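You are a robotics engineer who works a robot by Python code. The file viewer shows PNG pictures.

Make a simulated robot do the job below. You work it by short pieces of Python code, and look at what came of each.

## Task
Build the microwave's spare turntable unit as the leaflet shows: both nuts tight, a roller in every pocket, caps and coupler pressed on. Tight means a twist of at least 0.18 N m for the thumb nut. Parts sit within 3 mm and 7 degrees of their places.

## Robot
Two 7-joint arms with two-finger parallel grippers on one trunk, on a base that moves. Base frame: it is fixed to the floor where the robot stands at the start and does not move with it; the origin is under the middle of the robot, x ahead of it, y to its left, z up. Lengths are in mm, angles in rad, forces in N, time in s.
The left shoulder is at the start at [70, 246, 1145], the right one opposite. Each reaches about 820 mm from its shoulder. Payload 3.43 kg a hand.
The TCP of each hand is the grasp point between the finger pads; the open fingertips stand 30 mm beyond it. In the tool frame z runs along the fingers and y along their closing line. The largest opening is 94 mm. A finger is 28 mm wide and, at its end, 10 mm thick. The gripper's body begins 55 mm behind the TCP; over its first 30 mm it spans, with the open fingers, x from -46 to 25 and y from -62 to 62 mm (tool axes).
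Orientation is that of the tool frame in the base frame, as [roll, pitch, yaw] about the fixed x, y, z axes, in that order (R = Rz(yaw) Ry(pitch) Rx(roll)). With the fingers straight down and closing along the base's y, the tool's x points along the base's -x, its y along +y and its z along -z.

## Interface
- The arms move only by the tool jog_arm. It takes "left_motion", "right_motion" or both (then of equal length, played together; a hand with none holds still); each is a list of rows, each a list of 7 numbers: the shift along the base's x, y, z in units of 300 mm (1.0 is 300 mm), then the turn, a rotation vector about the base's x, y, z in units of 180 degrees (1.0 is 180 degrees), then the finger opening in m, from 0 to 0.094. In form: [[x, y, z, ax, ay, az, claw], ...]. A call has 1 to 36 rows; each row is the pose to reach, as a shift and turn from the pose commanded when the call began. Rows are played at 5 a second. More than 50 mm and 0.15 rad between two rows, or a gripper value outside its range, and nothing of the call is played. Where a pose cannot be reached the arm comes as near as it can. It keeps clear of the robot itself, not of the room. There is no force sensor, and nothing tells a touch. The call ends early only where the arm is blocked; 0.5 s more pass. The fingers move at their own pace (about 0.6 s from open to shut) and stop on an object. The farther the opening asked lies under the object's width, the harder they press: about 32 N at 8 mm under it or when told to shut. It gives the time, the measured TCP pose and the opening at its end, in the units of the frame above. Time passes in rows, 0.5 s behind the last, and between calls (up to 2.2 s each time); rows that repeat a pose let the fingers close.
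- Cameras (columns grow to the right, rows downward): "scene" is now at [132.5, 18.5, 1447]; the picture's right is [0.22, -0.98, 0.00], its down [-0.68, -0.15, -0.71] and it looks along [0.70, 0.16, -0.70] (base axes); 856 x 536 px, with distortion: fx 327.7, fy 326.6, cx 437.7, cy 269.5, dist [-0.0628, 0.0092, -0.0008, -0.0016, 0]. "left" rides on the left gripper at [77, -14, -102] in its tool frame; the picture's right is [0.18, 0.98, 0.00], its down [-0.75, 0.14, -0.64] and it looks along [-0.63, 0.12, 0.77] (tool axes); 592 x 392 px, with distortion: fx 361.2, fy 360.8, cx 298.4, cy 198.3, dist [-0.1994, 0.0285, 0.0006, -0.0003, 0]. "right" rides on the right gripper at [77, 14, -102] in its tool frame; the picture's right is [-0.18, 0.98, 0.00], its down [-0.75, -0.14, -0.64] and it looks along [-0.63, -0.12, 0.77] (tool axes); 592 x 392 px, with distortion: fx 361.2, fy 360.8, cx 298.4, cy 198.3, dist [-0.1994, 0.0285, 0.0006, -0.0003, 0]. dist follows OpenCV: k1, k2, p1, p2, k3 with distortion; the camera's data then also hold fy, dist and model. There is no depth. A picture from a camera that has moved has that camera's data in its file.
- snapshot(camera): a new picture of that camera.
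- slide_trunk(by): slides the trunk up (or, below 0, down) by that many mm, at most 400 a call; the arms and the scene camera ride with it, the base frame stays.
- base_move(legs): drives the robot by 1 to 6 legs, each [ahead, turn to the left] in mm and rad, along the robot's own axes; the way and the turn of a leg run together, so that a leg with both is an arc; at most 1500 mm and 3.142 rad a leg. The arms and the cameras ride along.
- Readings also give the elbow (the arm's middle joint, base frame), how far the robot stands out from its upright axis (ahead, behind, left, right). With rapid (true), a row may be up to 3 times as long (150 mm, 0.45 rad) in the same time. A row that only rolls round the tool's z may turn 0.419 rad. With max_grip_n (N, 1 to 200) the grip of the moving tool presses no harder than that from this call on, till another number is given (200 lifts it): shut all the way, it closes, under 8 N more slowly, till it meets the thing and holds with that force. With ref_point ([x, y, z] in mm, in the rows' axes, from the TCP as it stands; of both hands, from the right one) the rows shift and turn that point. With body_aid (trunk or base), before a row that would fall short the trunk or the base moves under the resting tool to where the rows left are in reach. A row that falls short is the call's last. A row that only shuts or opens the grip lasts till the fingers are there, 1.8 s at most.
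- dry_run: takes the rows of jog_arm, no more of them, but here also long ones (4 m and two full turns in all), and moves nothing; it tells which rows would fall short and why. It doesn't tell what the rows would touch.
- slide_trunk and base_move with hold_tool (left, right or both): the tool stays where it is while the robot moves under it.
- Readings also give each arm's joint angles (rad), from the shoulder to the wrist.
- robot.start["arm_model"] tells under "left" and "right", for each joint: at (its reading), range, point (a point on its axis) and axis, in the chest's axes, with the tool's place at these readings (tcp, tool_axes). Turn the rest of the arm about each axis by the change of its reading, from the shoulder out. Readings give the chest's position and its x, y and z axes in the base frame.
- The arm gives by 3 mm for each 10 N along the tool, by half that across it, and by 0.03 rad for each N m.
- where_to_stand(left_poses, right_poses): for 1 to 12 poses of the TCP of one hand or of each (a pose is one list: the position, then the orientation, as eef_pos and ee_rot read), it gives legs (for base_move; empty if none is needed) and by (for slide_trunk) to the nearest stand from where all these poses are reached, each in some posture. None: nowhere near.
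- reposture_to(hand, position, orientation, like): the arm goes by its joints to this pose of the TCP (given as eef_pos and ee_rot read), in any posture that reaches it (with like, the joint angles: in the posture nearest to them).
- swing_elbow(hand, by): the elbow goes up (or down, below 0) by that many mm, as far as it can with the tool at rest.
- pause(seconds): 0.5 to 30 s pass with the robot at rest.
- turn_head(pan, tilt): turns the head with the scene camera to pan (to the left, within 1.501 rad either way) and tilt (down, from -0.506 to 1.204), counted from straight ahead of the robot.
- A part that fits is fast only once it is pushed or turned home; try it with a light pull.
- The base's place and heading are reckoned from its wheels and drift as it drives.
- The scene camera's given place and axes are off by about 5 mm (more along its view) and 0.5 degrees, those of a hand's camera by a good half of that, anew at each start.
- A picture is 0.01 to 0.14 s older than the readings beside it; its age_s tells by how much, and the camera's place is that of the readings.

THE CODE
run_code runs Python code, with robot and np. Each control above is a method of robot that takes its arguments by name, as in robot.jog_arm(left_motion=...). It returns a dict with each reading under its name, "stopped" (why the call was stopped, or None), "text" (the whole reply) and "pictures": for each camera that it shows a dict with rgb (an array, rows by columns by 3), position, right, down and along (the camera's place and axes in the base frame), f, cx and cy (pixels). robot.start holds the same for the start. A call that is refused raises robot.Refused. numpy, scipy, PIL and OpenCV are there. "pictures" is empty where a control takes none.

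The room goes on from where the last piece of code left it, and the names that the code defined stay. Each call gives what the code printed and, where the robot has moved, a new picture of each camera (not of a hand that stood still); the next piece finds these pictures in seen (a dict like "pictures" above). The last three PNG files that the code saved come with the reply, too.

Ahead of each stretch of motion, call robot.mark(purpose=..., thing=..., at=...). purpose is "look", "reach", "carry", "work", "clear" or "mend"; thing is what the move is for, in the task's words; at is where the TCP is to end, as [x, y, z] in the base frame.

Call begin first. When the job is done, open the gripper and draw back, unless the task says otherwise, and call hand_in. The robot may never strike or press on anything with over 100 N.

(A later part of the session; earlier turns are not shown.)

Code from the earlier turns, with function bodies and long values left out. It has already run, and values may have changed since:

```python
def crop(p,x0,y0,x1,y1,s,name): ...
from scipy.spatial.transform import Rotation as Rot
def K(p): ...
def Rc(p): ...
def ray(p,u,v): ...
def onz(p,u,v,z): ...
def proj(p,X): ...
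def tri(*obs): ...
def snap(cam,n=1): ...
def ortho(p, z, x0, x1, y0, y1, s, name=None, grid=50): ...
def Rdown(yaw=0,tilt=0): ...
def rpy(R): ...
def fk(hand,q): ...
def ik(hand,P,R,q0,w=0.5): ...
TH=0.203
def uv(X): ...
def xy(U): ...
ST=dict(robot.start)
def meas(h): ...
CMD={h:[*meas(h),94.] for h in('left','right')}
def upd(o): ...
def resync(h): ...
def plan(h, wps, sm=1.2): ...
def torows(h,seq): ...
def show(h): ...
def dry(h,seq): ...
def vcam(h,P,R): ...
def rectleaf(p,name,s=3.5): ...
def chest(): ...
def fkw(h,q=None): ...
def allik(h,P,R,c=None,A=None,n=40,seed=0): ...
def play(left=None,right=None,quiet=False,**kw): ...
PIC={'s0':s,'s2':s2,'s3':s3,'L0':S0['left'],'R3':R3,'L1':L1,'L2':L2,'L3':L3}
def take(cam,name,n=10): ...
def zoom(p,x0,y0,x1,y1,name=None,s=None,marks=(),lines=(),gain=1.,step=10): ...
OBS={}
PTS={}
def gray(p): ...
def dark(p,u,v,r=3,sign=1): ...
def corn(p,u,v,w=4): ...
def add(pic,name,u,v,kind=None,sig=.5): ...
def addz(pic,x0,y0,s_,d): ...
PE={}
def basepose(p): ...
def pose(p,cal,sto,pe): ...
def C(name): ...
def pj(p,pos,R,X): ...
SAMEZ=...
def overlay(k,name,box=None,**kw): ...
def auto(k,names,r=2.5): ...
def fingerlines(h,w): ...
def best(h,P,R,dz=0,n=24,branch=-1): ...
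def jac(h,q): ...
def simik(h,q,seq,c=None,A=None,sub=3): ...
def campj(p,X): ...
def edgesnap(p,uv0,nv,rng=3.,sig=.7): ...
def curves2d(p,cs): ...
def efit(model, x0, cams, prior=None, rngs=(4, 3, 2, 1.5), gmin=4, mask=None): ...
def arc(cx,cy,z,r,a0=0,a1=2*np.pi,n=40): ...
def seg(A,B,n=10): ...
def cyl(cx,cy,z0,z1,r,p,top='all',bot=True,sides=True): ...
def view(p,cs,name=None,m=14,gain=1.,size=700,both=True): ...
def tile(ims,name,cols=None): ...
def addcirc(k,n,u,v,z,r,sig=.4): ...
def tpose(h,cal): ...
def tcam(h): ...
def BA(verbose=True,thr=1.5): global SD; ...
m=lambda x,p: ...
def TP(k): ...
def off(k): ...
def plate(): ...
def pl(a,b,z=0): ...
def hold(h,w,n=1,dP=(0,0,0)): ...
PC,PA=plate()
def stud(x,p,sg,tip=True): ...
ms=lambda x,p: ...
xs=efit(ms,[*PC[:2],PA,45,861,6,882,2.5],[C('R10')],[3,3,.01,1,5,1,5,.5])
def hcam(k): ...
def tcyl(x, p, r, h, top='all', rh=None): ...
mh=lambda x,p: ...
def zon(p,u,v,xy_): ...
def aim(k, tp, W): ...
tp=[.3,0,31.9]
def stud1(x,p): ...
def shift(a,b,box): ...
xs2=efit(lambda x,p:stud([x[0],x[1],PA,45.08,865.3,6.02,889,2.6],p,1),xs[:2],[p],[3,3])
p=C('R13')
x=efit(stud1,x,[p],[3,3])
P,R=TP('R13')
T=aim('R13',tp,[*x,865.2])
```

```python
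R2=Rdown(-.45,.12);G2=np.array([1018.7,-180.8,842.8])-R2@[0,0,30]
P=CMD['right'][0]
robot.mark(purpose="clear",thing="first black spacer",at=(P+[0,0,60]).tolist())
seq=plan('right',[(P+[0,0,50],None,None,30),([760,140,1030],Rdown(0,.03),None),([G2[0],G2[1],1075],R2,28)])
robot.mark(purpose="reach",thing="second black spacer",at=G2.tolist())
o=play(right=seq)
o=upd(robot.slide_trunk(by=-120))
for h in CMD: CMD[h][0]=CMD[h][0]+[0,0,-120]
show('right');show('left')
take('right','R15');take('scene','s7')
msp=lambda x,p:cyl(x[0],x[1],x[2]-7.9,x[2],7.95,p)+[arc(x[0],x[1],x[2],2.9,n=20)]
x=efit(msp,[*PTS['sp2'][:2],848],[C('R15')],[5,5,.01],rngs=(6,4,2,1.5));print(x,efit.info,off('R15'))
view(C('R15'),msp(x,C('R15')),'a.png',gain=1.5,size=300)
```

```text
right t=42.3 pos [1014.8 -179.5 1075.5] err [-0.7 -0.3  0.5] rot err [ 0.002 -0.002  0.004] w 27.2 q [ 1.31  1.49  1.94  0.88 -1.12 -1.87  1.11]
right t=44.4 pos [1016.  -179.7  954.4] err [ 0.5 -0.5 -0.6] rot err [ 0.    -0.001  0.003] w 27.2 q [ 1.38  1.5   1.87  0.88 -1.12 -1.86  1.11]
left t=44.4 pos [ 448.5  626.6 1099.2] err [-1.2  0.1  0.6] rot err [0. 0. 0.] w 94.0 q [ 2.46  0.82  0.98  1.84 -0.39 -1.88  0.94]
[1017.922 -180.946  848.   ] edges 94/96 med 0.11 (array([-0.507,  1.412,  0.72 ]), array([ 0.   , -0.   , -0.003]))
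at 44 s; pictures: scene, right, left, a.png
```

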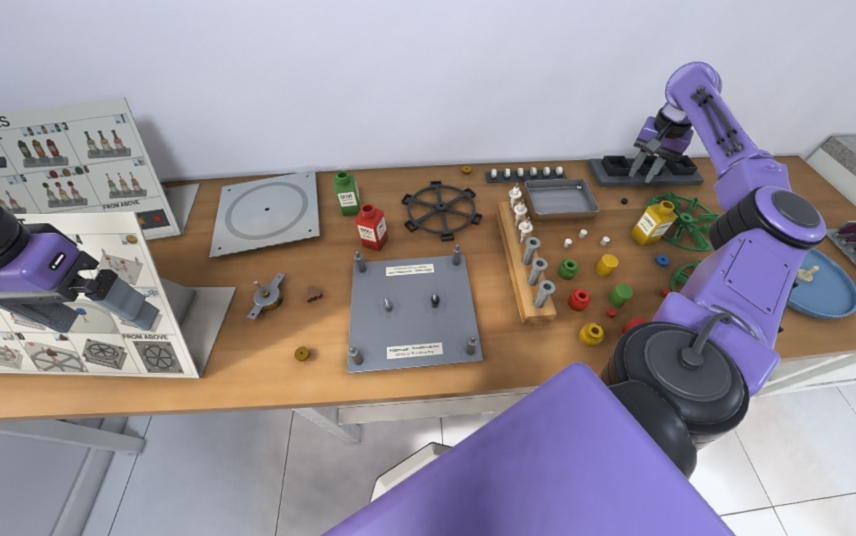

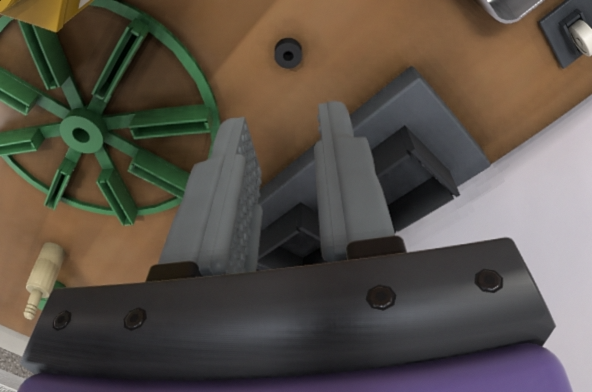

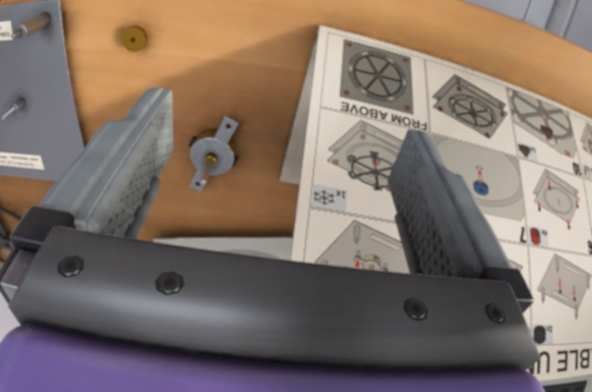

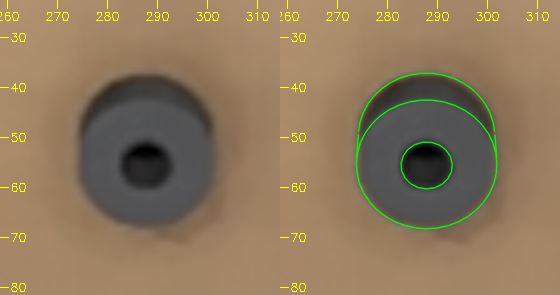

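```python
print('wall',[uv(onz(C('R15'),u,v,840.3)).round() for u,v in[(491,162),(590,94)]])
W=np.array([x[0],x[1],842.6])
T=aim('R15',[0,0,30],W)
o=play(right=plan('right',[(T+[0,0,14],None,26),(T,None,None,10)]))
take('right','R16');P,R=TP('R16')
x=efit(msp,[*W[:2],848],[C('R16')],[5,5,.01],rngs=(6,4,2,1.5));print(x,efit.info,off('R16'),'tip',P+R@[0,0,30],'in tool',R.T@(x-P))
view(C('R16'),msp(x,C('R16')),'a.png',gain=1.8,size=400)
```

```text
wall [array([1138., -339.,  840.]), array([1137., -244.,  840.])]
right t=45.7 pos [1012.9 -177.7  872.9] err [-1.3  0.3 -0.2] rot err [-0.     0.001  0.003] w 26.2 q [ 1.24  1.48  1.72  0.87 -1.08 -1.57  0.99]
[1017.352 -179.995  848.   ] edges 94/96 med 0.11 (array([0.349, 0.107, 0.579]), array([-0.001,  0.002, -0.003])) tip [1017.119 -179.602  842.745] in tool [-1.011 -0.245 24.829]
at 46 s; pictures: scene, right, a.png
```

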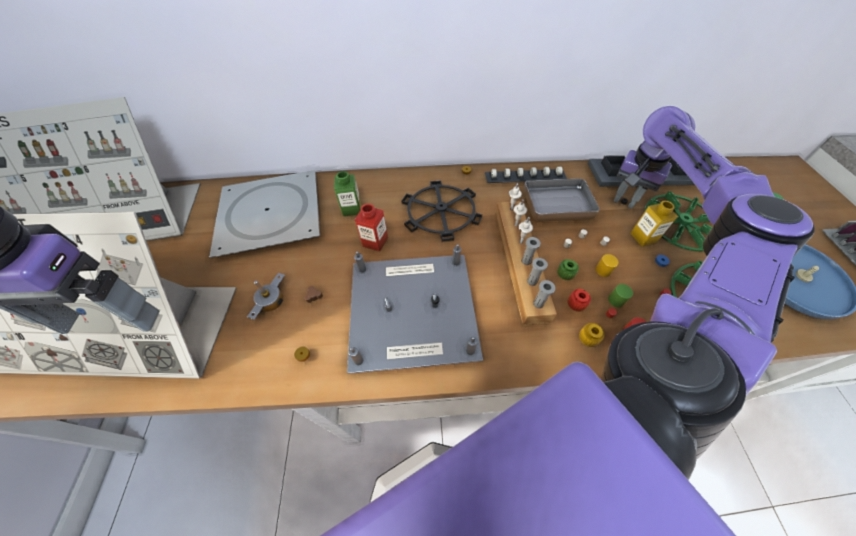

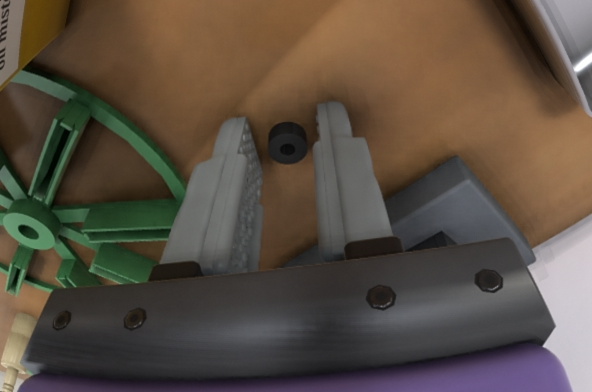

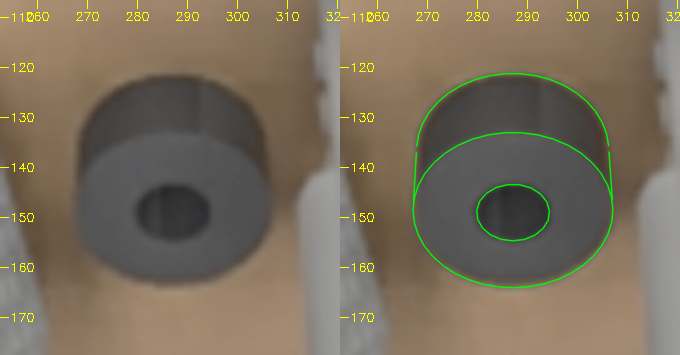

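```python
inh=R.T@(x-P);inh[1]=0
o=play(right=hold('right',7,3))
R2b=Rdown(PA,.12);tp=inh+R2b.T@[0,0,-7.9];print(tp)
SL=np.array([629.1,346.8]);T=np.r_[SL,894.5]-R2b@tp
robot.mark(purpose="carry",thing="second black spacer",at=T.tolist())
P=CMD['right'][0]
o=play(right=plan('right',[(P+[0,0,25],None,None,20),([P[0]-10,P[1]+20,985],None,None),([800,130,1010],Rdown(-.1,.12),None),(T+[0,0,50],R2b,None),(T+[0,0,12],None,None,25),(T,None,None,8)]))
take('right','R17');p=C('R17');t=hcam('R17')
def fmask(p,u): return (u[:,0]<np.interp(u[:,1],[120,145,170],[298,293,291]))&(u[:,0]>271)
mh=lambda x,p:tcyl(x,p,7.95,7.85,rh=2.9)
xh=efit(mh,[inh[0],0,inh[2],.12],[t],[3,1,.2,.05],mask=fmask);print(xh,efit.info)
tp=xh[:3]+Rot.from_euler('y',xh[3]).apply([0,0,7.85])
x=efit(stud1,SL,[p],[3,3]);P,R=TP('R17');print(x,efit.info,'spacer',P+R@tp,'axis',R@Rot.from_euler('y',xh[3]).apply([0,0,1]),'off',off('R17'))
tile([view(p,stud1(x,p)+[arc(*x,889.8,2.5),arc(*(P+R@tp),7.95)],size=500,both=False),view(t,mh(xh,t),gain=2.2,size=400,m=8)],'a.png')
```

```text
right t=46.6 pos [1012.8 -178.   873. ] err [-1.4 -0.  -0.1] rot err [-0.     0.001  0.003] w 14.0 q [ 1.24  1.48  1.72  0.87 -1.08 -1.57  0.99]
[-0.065  0.    32.672]
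right t=51.4 pos [625.8 346.2 927.7] err [0.6 0.3 0.8] rot err [ 0.005 -0.001 -0.002] w 14.0 q [ 1.26  0.75  1.85  2.14 -1.06 -2.21  2.56]
[-0.981  0.165 24.9    0.128] edges 30/96 med 0.16
[630.066 347.024] edges 52/56 med 0.16 spacer [629.836 346.447 895.122] axis [-0.008  0.001 -1.   ] off (array([-0.864,  0.593, -0.643]), array([-0.003, -0.   ,  0.002]))
at 51 s; pictures: scene, right, a.png
```

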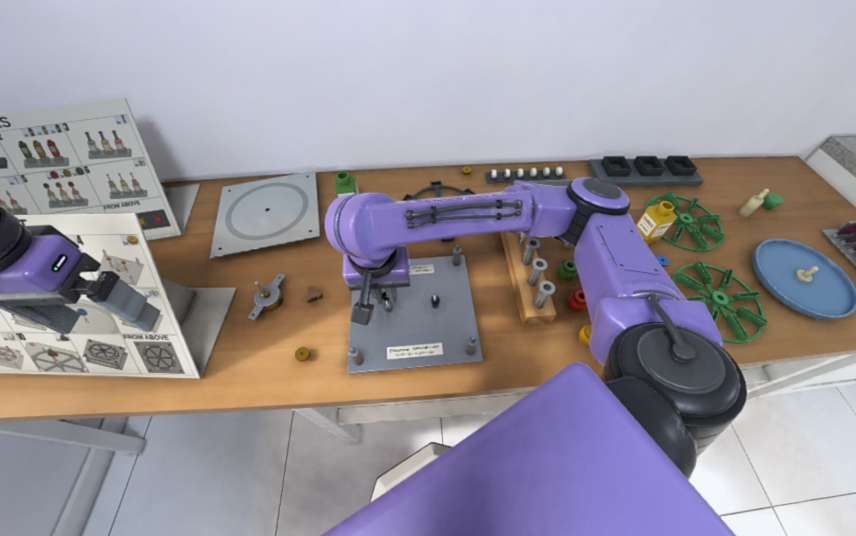

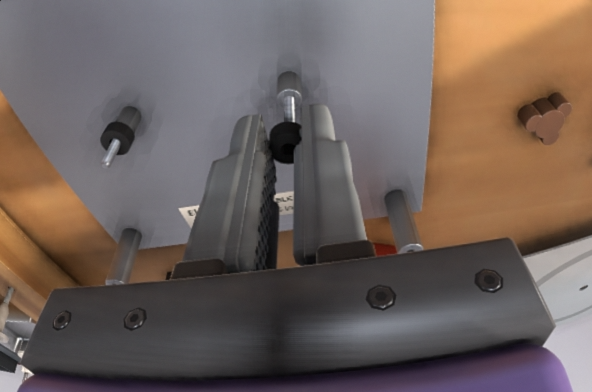

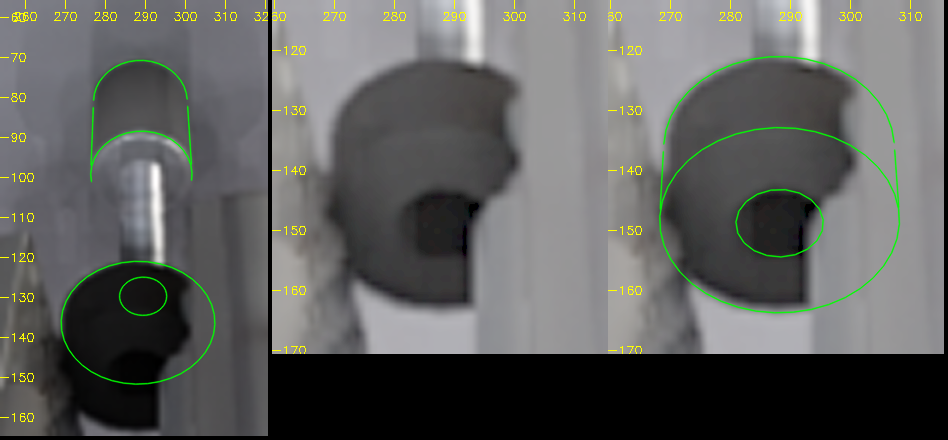

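```python
T=aim('R17',tp,[*x,892]);T2=T+[0,0,-9]
o=play(right=plan('right',[(T,None,None,3),(T2,None,None,4)],sm=.5))
take('right','R18');p=C('R18')
x=efit(stud1,x,[p],[3,3]);P,R=TP('R18');print(x,efit.info,'spacer',P+R@tp,'off',off('R18'))
tile([zoom(k,255,95,320,175,s=5,gain=1.8) for k in('R17','R18')],'a.png')
```

```text
right t=52.5 pos [625.4 346.1 914.8] err [-0.1 -0.4 -0. ] rot err [ 0.004  0.001 -0.002] w 14.0 q [ 1.24  0.75  1.84  2.13 -1.11 -2.18  2.54]
[629.009 346.834] edges 48/56 med 0.13 spacer [628.937 346.611 882.216] off (array([0.203, 0.953, 0.132]), array([-0.002, -0.002,  0.002]))
at 52 s; pictures: scene, right, a.png
```

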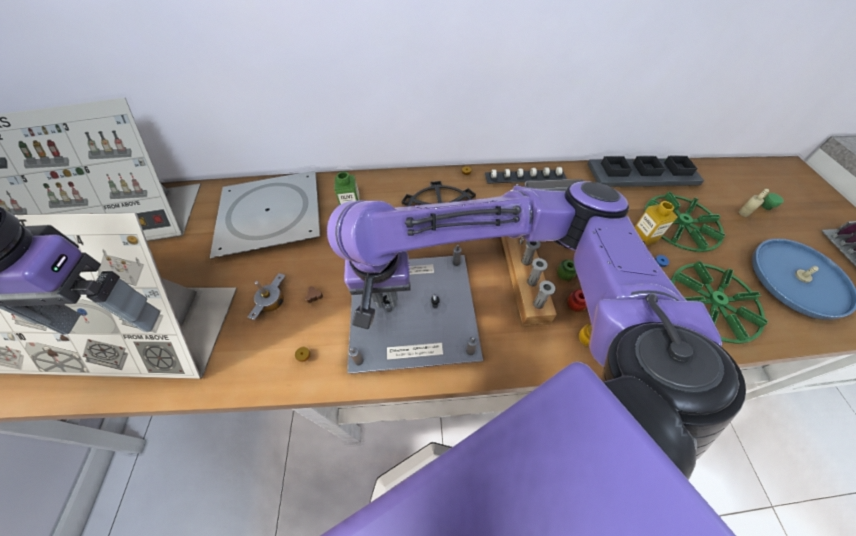

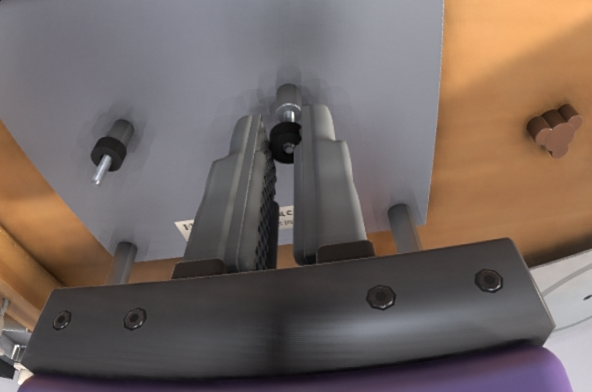

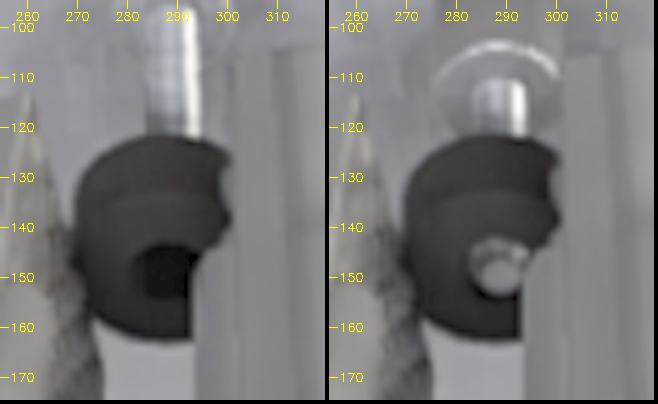

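```python
T=aim('R18',tp,[*x,865.0])
o=play(right=plan('right',[(T,None,None,7)])+[(T,CMD['right'][1],26)]*2)
take('right','R19');take('scene','s8');take('left','L8')
def axes(h,q=None,c=None,A=None):
    q=ST[h+'_joint angles'] if q is None else q
    if c is None: c,A=chest()
    p,r,J=jac(h,np.array(q));_,_,pts=fk(h,q);return c+A@p,A@r,c+pts@A.T,(A@J[3:]).T
def armlines(p,h,q,c=None,A=None):
    P,R,pts,ax=axes(h,q,c,A);W=P-190*R[:,2]
    s6=np.sign(ax[5]@-R[:,2])
    L_=[campj(p,seg(P,W)),campj(p,seg(W,pts[3])),campj(p,seg(W,W+s6*100*ax[5])),campj(p,seg(pts[3],pts[1]))]
    return L_,[campj(p,W+s6*d*ax[5])[0] for d in(0,50,100)]
L_,mk=armlines(C('s8'),'right',ST['right_joint angles']);a=zoom('s8',300,160,660,340,s=3,lines=L_,marks=mk)
L_,mk=armlines(C('s4'),'right',[2.457,.328,.988,1.534,1.866,1.754,-2.782],np.array([227,171,1144.5]),chest()[1]);b=zoom('s4',160,0,460,230,s=3,lines=L_,marks=mk)
tile([a,b],'a.png',1)
```

```text
right t=53.9 pos [626.3 346.3 897.3] err [ 0.8 -0.4 -0.3] rot err [ 0.004  0.001 -0.002] w 26.0 q [ 1.18  0.75  1.84  2.13 -1.17 -2.17  2.52]
at 54 s; pictures: scene, right, a.png
```

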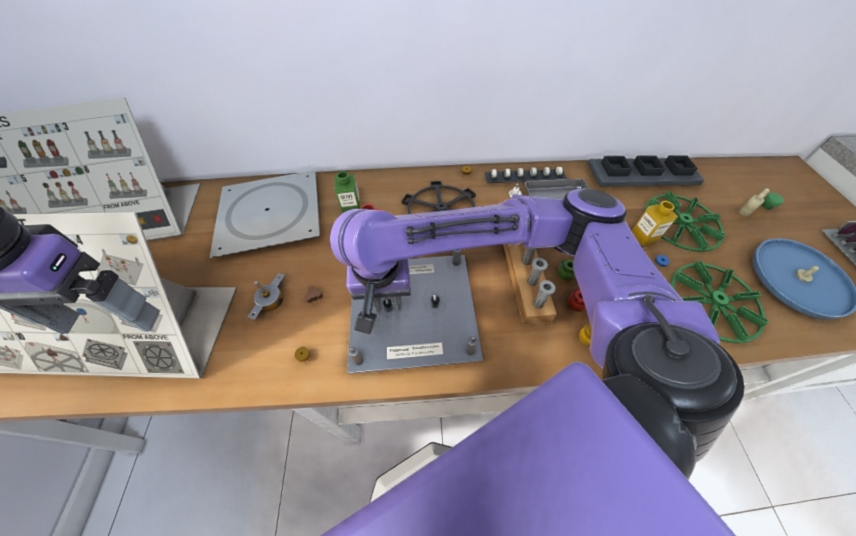

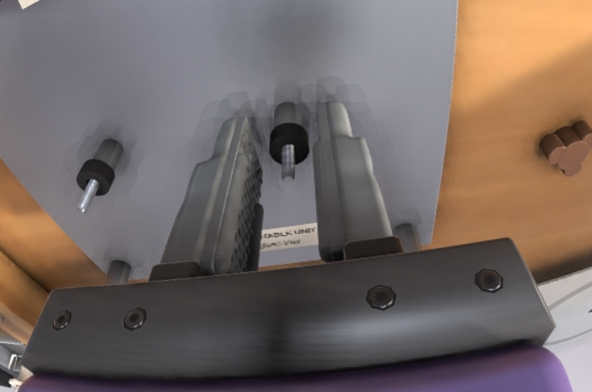

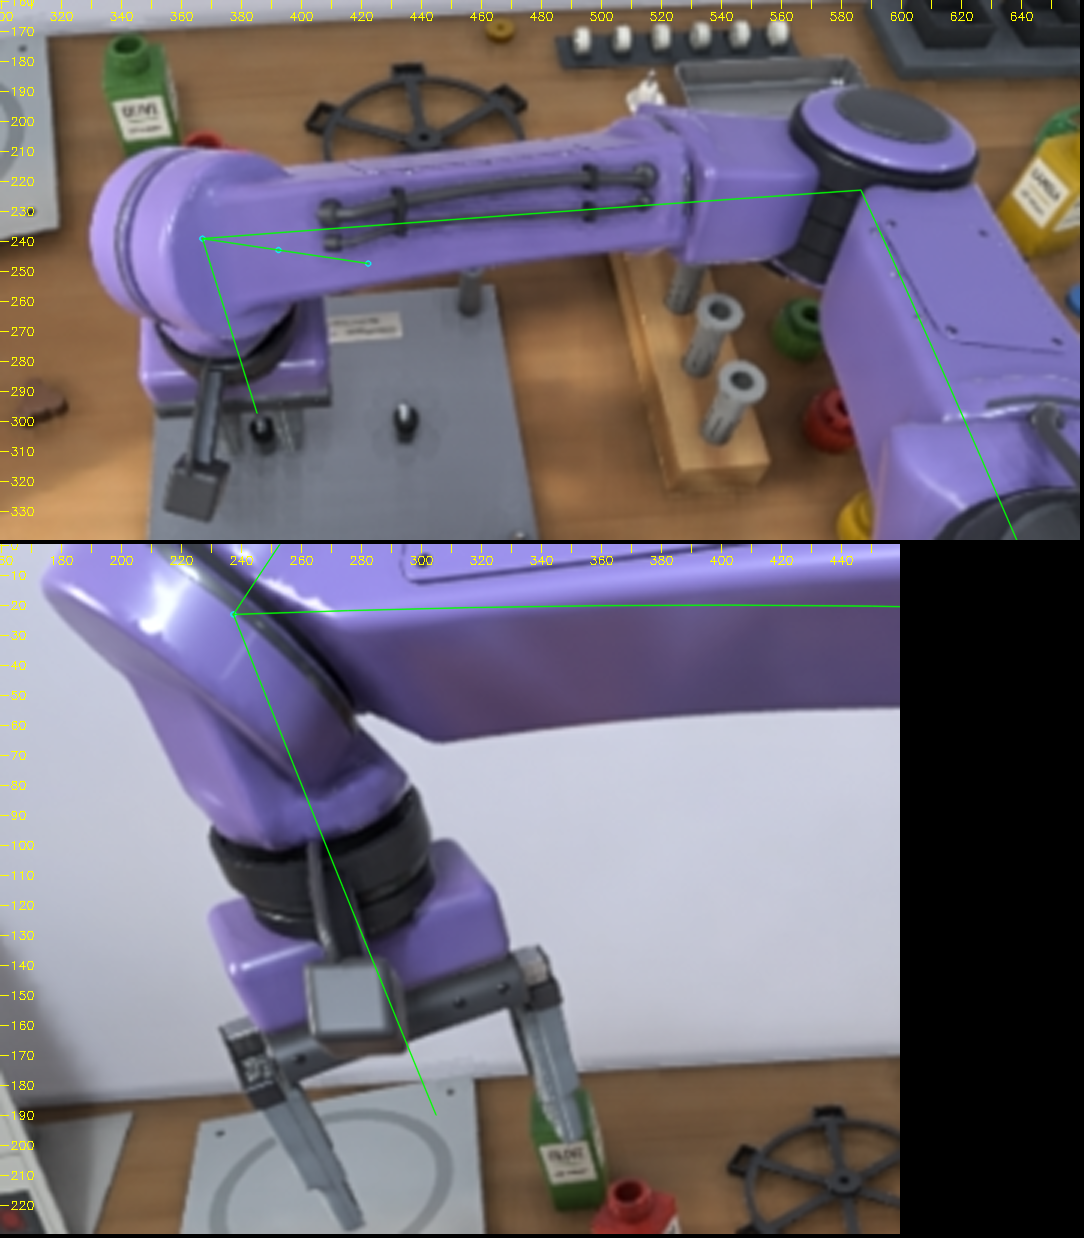

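```python
auto('L8',['nBL','nFL','fBL','fFL','nut1','mF','mB'],r=3);auto('s8',['bFL','nBL','nBR','nFR','nFL','nut1','hFL','hFR','hBL','hBR','hC','ring'])
OBS['L5','lTR']=(*corn(PIC['L5'],282.5,243),.7);OBS['s5','lTR']=(*corn(PIC['s5'],186.5,264),.7);OBS['s8','lTR']=(*corn(PIC['s8'],135.5,212.5),.7);OBS['R5','lTR']=(*corn(PIC['R5'],560,163.5),1.5)
OBS['L5','lBR']=(*corn(PIC['L5'],315.5,5),.7);OBS['L8','lBR']=(*corn(PIC['L8'],321,26),.7);OBS['s8','lBR']=(*corn(PIC['s8'],198.5,377),.7)
OBS['R4','shaft']=(447,85.6,.7);OBS['L4','shaft']=(206.8,170.6,1.);OBS['L2','shaft']=(383.3,223.8,1.);OBS['s4','shaft']=(260.3,288,.7)
BA(1);PC,PA=plate()
for n in('lTR','lBR','shaft','mF','mB','nut1','nut2','hC'): print(n,PTS[n].round(1))
MC=(PTS['mF']+PTS['mB'])/2;MA=np.arctan2(*(PTS['mB']-PTS['mF'])[[1,0]]);print(MC,MA,PC,PA)
def motor(c_,a,p,r=24,zb=-21,ears=(1,-1)):
    R=Rot.from_euler('z',a).as_matrix();cs=[arc(0,0,0,r,.35,np.pi-.35,20),arc(0,0,0,r,np.pi+.35,2*np.pi-.35,20)]
    for s_ in ears: cs+=[seg([s_*26,7,0],[s_*51,7,0]),seg([s_*26,-7,0],[s_*51,-7,0]),seg([s_*52,-6,0],[s_*52,6,0],6),arc(s_*45,0,0,2.9,n=14)]
    return [X@R.T+c_ for X in cs]
tile([view(C(k),motor(MC,MA,C(k))+cyl(*MC[:2],840.3,859.5,24,C(k),top=None)+[arc(*MC[:2],PTS['shaft'][2],3)],size=420,gain=1.3) for k in('R4','L8','L2')],'a.png',1)
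```

```text
scene [ 2.5 -0.3 -2.7 -5.8  2.8  1.6] +- [1.3 1.4 1.1 1.8 1.7 1.1]
left [ 4.4  0.9  3.1  1.8 -1.5  1.2] +- [0.3 0.5 0.8 1.6 1.4 1.1]
right [ 4.  -1.6  4.9 -2.8  6.7 -3.3] +- [0.3 0.5 0.8 1.7 1.7 1.2]
stands {0: array([-3.892,  2.243,  0.011])} finger [13.82  1.02 29.93 -0.04] rms [np.float64(0.45), np.float64(0.44)]
R5 12 rms 1.40 [ 0.   0.7 -0.2  1.4 -0.1  0.3] [('lTR', [-2.7, -6.3])]
lTR [ 596.1  672.7 1104. ]
lBR [446.2 650.7 845.5]
shaft [618.3 591.9 908.5]
mF [574.  599.4 861.4]
mB [662.8 583.8 861.4]
nut1 [517.  482.  851.9]
nut2 [1075.7  231.7  851.9]
hC [848.4 697.3 860.4]
[618.417 591.595 861.383] -0.17311327041466718 [639.944 302.454 847.469] 0.23198918652081701
at 54 s; pictures: a.png
```

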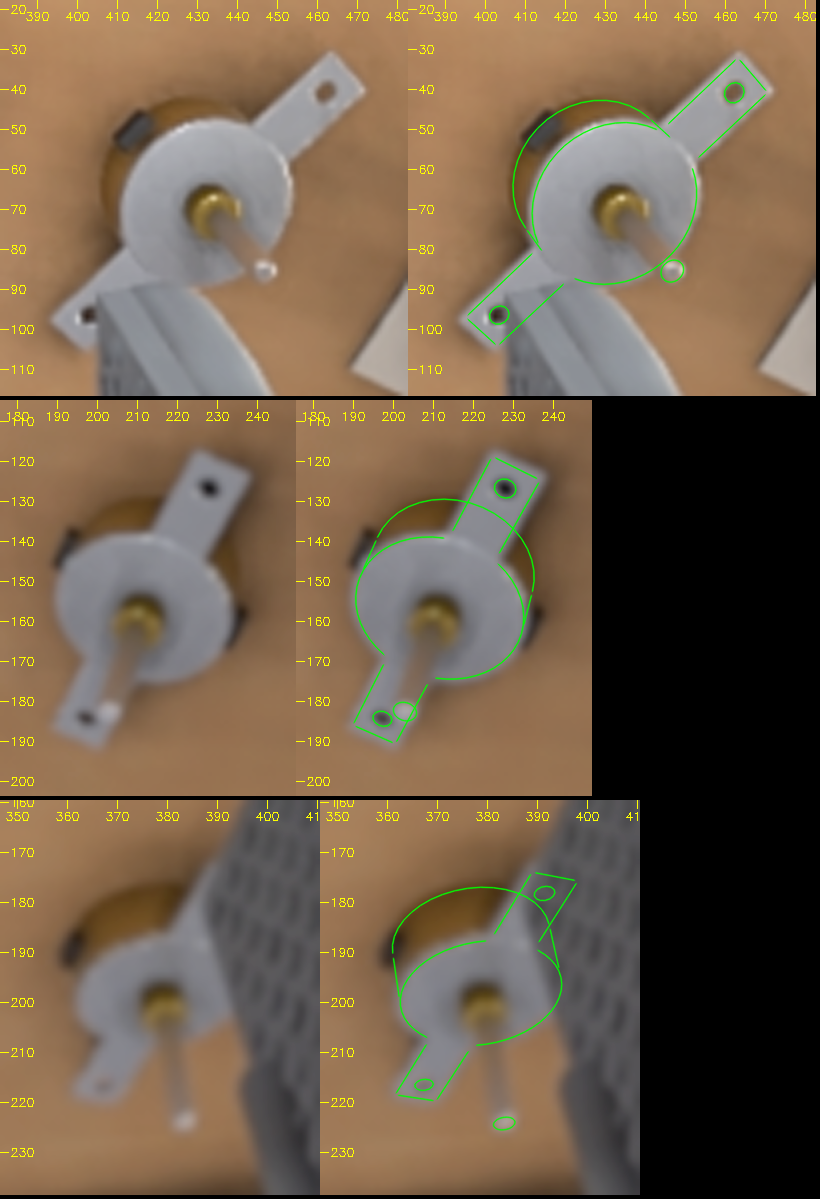

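```python
del OBS['R5','lTR']
P=CMD['right'][0]
Rm=Rdown(MA);Hm=np.array([MC[0],MC[1],965.])
sr=plan('right',[(P+[0,0,50],None,None,25),([740,250,1010],None,None),([930,190,1010],Rdown(TH,.27),44)])
sl=plan('left',[([500,575,1080],Rdown(0),90,30),([MC[0]-5,MC[1]-6,1010],Rm,76,30),(Hm,None,None,20)])
robot.mark(purpose="reach",thing="motor",at=Hm.tolist())
o=play(left=sl,right=sr)
take('left','L9');take('right','R20');take('scene','s9')
P,R,pts,ax=axes('left');W=P-190*R[:,2];print(W,pts[3])
```

```text
left t=57.0 pos [617.6 593.  966.1] err [-0.8  1.4  1.1] rot err [-0.006 -0.003 -0.002] w 76.1 q [ 1.96  0.32  1.1   1.33 -0.64 -1.61  0.49]
right t=57.0 pos [ 928.9  190.3 1008.1] err [-1.1  0.3 -1.9] rot err [-0.003  0.    -0.001] w 43.9 q [ 1.31  1.19  2.09  1.63 -1.17 -2.07  1.55]
[ 617.947  591.63  1154.801] [ 289.303  625.832 1214.594]
at 57 s; pictures: scene, right, left
```

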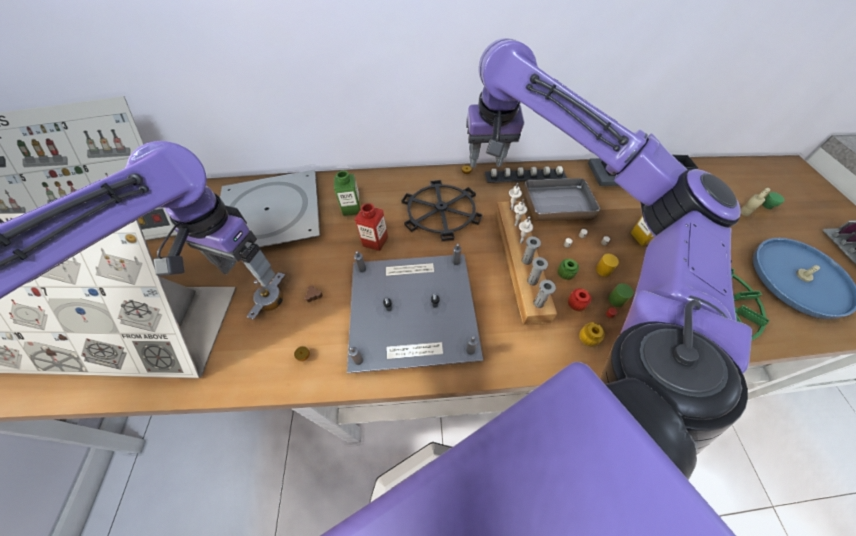

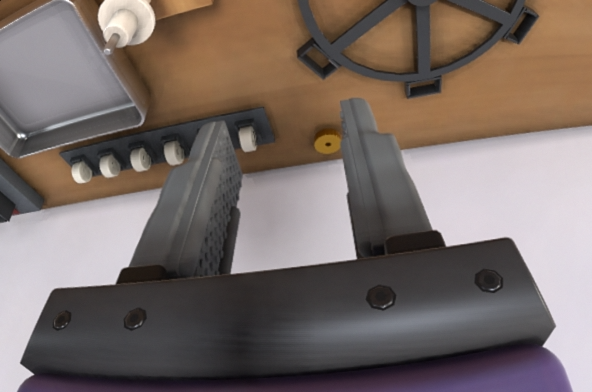

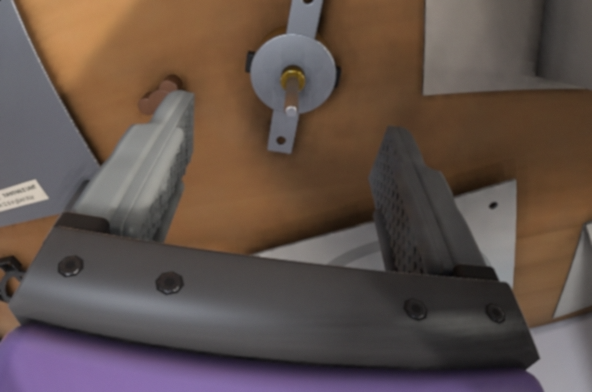

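```python
def motor(c_,a,p,r=25,ears=(1,-1),R=None):
    R=Rot.from_euler('z',a).as_matrix() if R is None else R;cs=[arc(0,0,0,r,.45,np.pi-.45,20),arc(0,0,0,r,np.pi+.45,2*np.pi-.45,20)]
    for s_ in ears: cs+=[seg([s_*27,8,0],[s_*51,8,0]),seg([s_*27,-8,0],[s_*51,-8,0]),seg([s_*53,-6,0],[s_*53,6,0],6),arc(s_*45,0,0,2.9,n=14)]
    return [X@R.T+c_ for X in cs]
p=C('L9');mm=lambda x,p:motor(np.array(x[:3]),x[3],p,x[4])
xm=efit(mm,[*MC,MA,25],[p],[5,5,.5,.1,1]);print(xm,efit.info,off('L9'))
tile([view(p,mm(xm,p),size=500),zoom('L9',400,160,540,270,s=4,gain=1.5)],'a.png')
zoom('R20',50,80,400,200,'b.png')
```

```text
[618.451 592.465 861.78   -0.174  25.043] edges 93/120 med 0.14 (array([ 0.805, -0.316, -0.446]), array([0.004, 0.001, 0.   ]))
at 57 s; pictures: a.png, b.png
```

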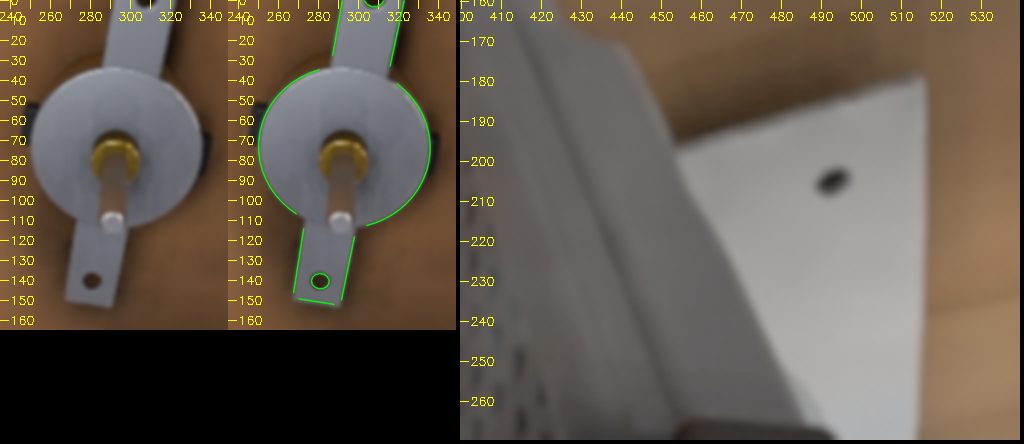

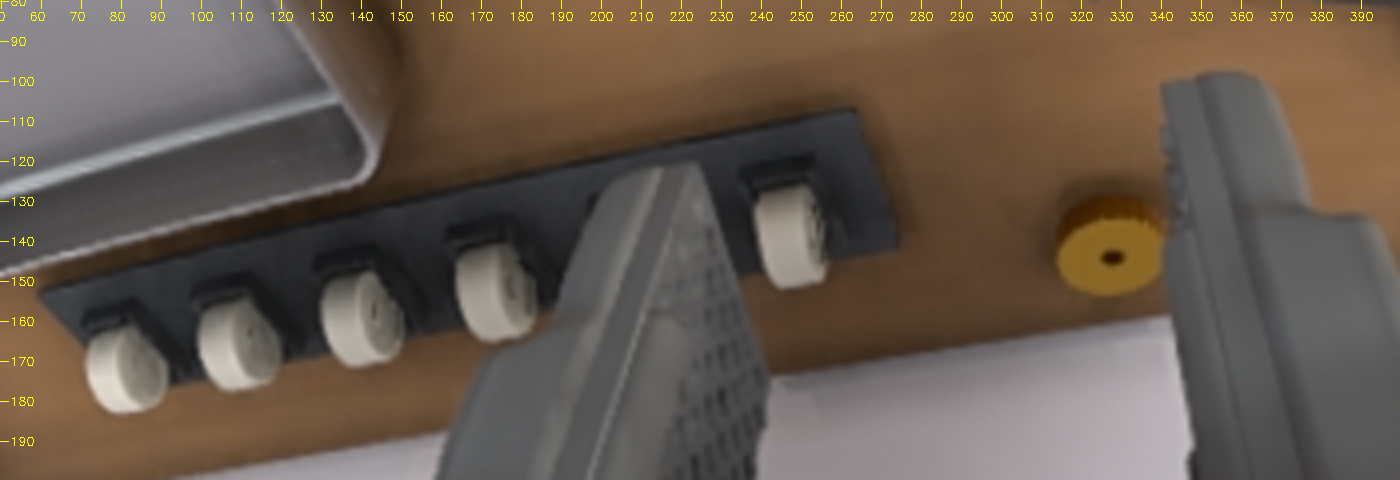

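```python
OBS['R20','nut2']=(*dark(PIC['R20'],327.6,143.8),.4)
T=aim('L9',[0,0,0],[xm[0],xm[1],875])
robot.mark(purpose="reach",thing="motor",at=T.tolist())
o=play(left=plan('left',[(T+[0,0,20],None,72,25),(T,None,None,12)]))
take('left','L10');p=C('L10');P,R=TP('L10')
xm2=efit(mm,xm,[p],[5,5,.5,.1,.1],mask=lambda p,u:u[:,1]<245);print(xm2,efit.info,off('L10'),R.T@(xm2[:3]-P))
view(p,mm(xm2,p),'a.png',size=600)
```

```text
left t=58.6 pos [616.9 591.4 874.5] err [-2.4 -0.7 -0.1] rot err [-0.006 -0.001 -0.   ] w 72.3 q [ 1.81  0.3   1.06  1.32 -0.8  -1.44  0.44]
[617.235 591.488 861.974  -0.173  25.034] edges 95/120 med 0.17 (array([ 2.581,  1.45 , -0.151]), array([ 0.005, -0.002, -0.001])) [-0.431  0.936 12.725]
at 59 s; pictures: scene, left, a.png
```

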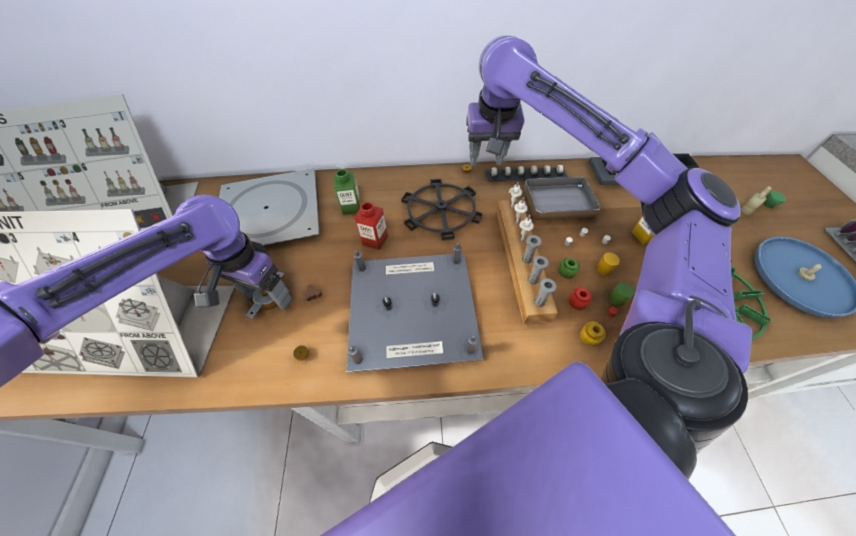

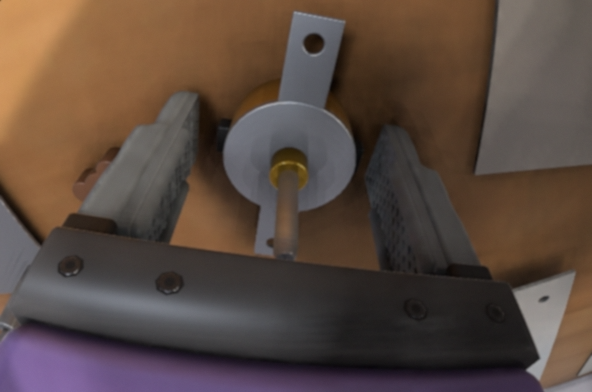

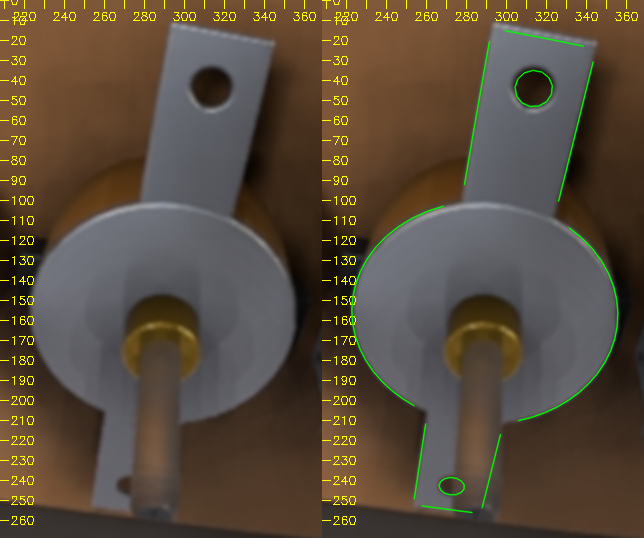

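```python
dP=R@[0,.9,0]
o=play(left=hold('left',60,1,dP)+hold('left',42,3,dP))
Rp=Rdown(PA-np.pi/2);T=np.array([PC[0],PC[1],911.])
robot.mark(purpose="carry",thing="motor",at=T.tolist())
P=CMD['left'][0]
o=play(left=plan('left',[(P+[0,-3,40],None,None,20),(P+[0,-50,100],None,None,35),([PC[0],PC[1]+40,975],Rp,None),(T+[0,0,30],None,None,25),(T,None,None,12)]))
take('left','L11');take('scene','s10');p=C('L11');t=hcam('L11');P,R=TP('L11')
def mt(x,p): return motor(np.array(x[:3]),0,p,R=Rot.from_euler('xyz',x[3:6]).as_matrix()@np.diag([1,-1,-1.]))
xt=efit(mt,[-.4,0,12.7,0,0,0],[t],[2,2,1,.03,.03,.05],mask=lambda p,u:u[:,1]<252);print(xt,efit.info,off('L11'))
view(t,mt(xt,t),'a.png',size=700,m=25,gain=1.3)
```

```text
left t=59.7 pos [616.9 592.5 875.7] err [-2.5 -0.5  1.2] rot err [-0.004  0.002 -0.   ] w 57.2 q [ 1.81  0.3   1.06  1.32 -0.79 -1.44  0.44]
left t=64.2 pos [639.2 302.3 911.4] err [-0.7 -0.2  0.4] rot err [-0.004  0.002  0.001] w 57.2 q [ 1.78 -0.18  1.33  1.36 -0.83 -1.61 -0.07]
[-1.478 -0.089 14.401  0.002 -0.013 -0.004] edges 74/120 med 0.25 (array([ 1.463, -0.23 , -0.205]), array([ 0.006,  0.   , -0.002]))
at 64 s; pictures: scene, left, a.png
```

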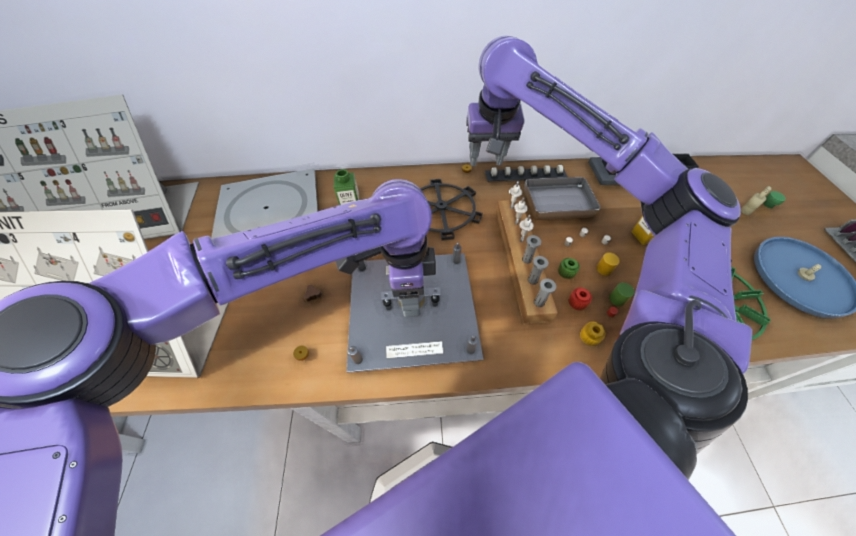

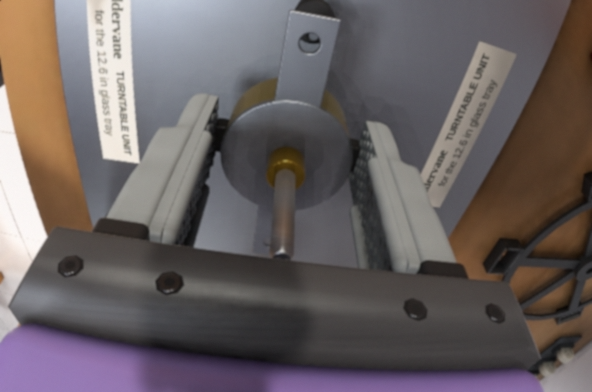

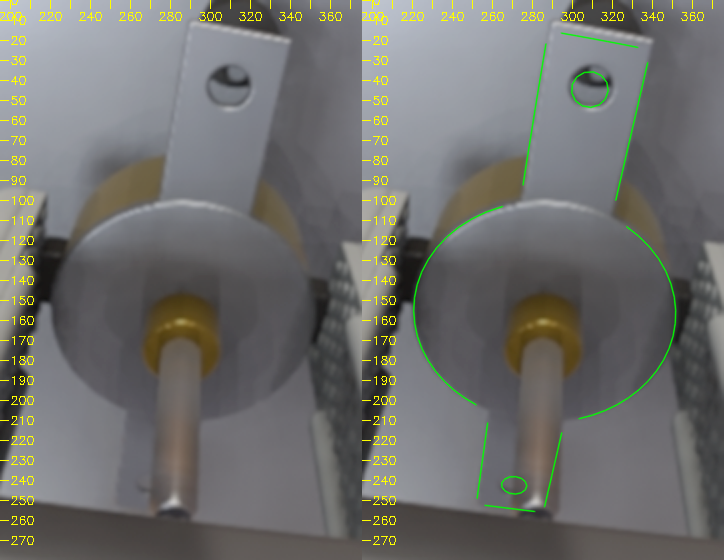

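```python
def motor(c_,p,R,g):
    r,hw,L_,rh=g;cs=[arc(0,0,0,r,.45,np.pi-.45,20),arc(0,0,0,r,np.pi+.45,2*np.pi-.45,20)]
    for s_ in(1,-1): cs+=[seg([s_*27,hw,0],[s_*51,hw,0]),seg([s_*27,-hw,0],[s_*51,-hw,0]),seg([s_*L_,-6,0],[s_*L_,6,0],6),arc(s_*45,0,0,rh,n=20)]
    return [X@R.T+c_ for X in cs]
mg=lambda x,p:motor(np.array(x[:3]),p,Rot.from_euler('z',x[3]).as_matrix(),x[4:])
mk=lambda p,u:(u[:,1]<250)&~((u[:,0]>272)&(u[:,0]<300)&(u[:,1]>190))
xg=efit(mg,[*xm2[:4],25,8.2,54,3.4],[C('L10')],[2,2,.3,.1,.3,.5,.5,.5],mask=mk);print(xg,efit.info)
P10,R10_=TP('L10');print('in tool before',R10_.T@(xg[:3]-P10))
mt=lambda x,p:motor(np.array(x[:3]),p,Rot.from_euler('xyz',x[3:6]).as_matrix()@np.diag([1,-1,-1.]),xg[4:])
xt=efit(mt,[-.4,0,12.9,0,0,0],[t],[2,2,.6,.01,.02,.05],mask=mk);print(xt,efit.info)
auto('L11',['nBR','nFR','fFL','fBL','fBR'],r=6);auto('L9',['hFL','mB','fFL','fBL'],r=4);auto('R17',['fFR'],r=4)
OBS['L11','tipL']=(312.5,36.6,1.5);del OBS['L11','tipL']
BA(1);PC,PA=plate();print(PC,PA,PE['L11'])
p=C('L11');P,R=TP('L11');Rt=Rot.from_euler('xyz',xt[3:]).as_matrix()
for sg in(1,-1): print('hole',P+R@(xt[:3]+Rt@[45*sg,0,0]),'stud',pl(0,45*sg))
tile([view(t,mt(xt,t)[2:6],size=600,m=12,gain=1.3),view(p,[arc(*pl(0,45,889.8),1.7),arc(*pl(0,45,888.8),2.5),arc(*pl(0,45,873.2),8),arc(*pl(0,45,865.3),8)],size=600,m=12,both=False,gain=1.3)],'a.png')
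```

```text
[616.983 591.526 862.245  -0.172  24.98    8.004  53.79    3.181] edges 106/132 med 0.13
in tool before [-0.176  0.93  12.455]
[-0.727 -0.013 14.24   0.011 -0.047 -0.   ] edges 84/132 med 0.32
scene [ 2.  -0.2 -2.3 -5.6  2.8  1.7] +- [1.2 1.3 1.  1.7 1.5 1.1]
left [ 4.5  0.9  3.4  1.4 -1.7  1.4] +- [0.3 0.5 0.7 1.4 1.3 1. ]
right [ 3.9 -1.4  5.1 -2.3  7.8 -2.5] +- [0.3 0.5 0.7 1.6 1.5 1.1]
stands {0: array([-4.068,  2.569,  0.011])} finger [13.8   0.97 29.94 -0.12] rms [np.float64(0.46), np.float64(0.46)]
[639.702 302.936 847.925] 0.23228207480388938 [ 0.397 -0.265 -0.767  0.    -0.    -0.   ]
hole [628.635 345.355 893.805] stud [629.343 346.727   0.   ]
hole [649.479 257.933 898.58 ] stud [650.061 259.144   0.   ]
at 64 s; pictures: a.png
```

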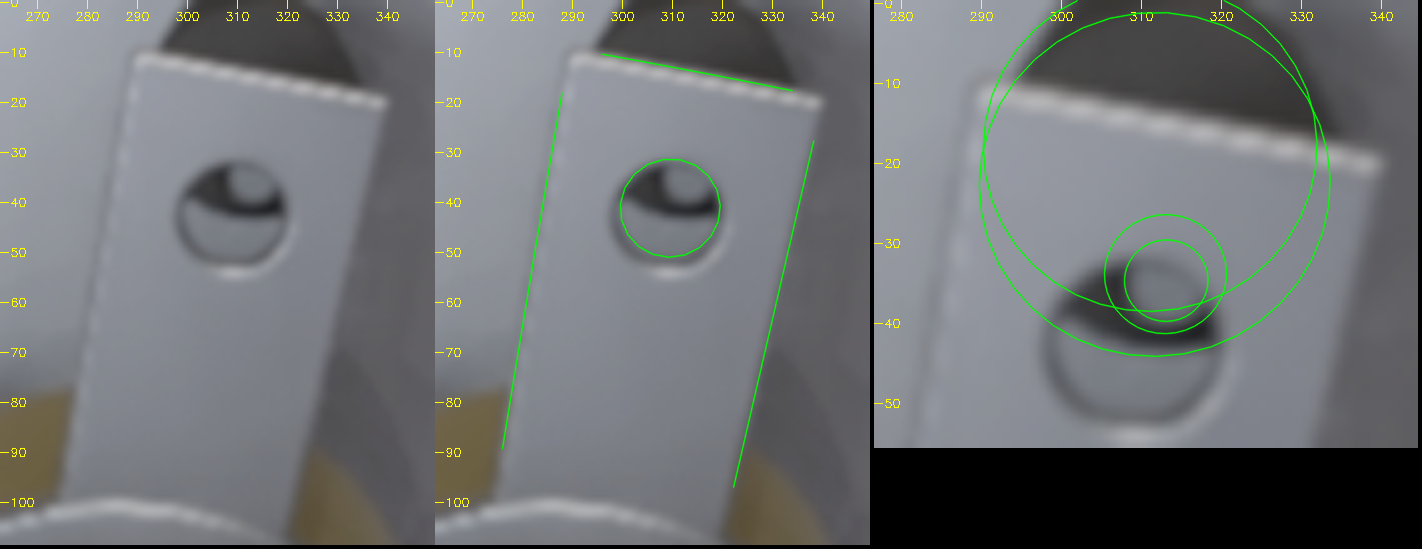

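```python
def mfull(x,p):
    R=Rot.from_euler('xyz',x[3:6]).as_matrix()@np.diag([1,-1,-1.]);c_=np.array(x[:3]);q={'position':R.T@(p['position']-c_)}
    return motor(c_,p,R,[25,8.1,53.8,3.4])+[X@R.T+c_ for X in [arc(0,0,8,6)]+cyl(0,0,8,46,3,q,top=None,bot=False)+[arc(0,0,47,2)]]
t10=hcam('L10')
a=zoom(t10,215,0,365,270,s=4,lines=[campj(t10,X) for X in mfull([-.2,.93,12.5,0,-.002,0],t10)],gain=1.3)
b=zoom(t,215,0,365,270,s=4,lines=[campj(t,X) for X in mfull([-.2,0,12.5,0,-.002,0],t)],gain=1.3)
tile([a,b],'a.png')
```

```text
at 64 s; pictures: a.png
```

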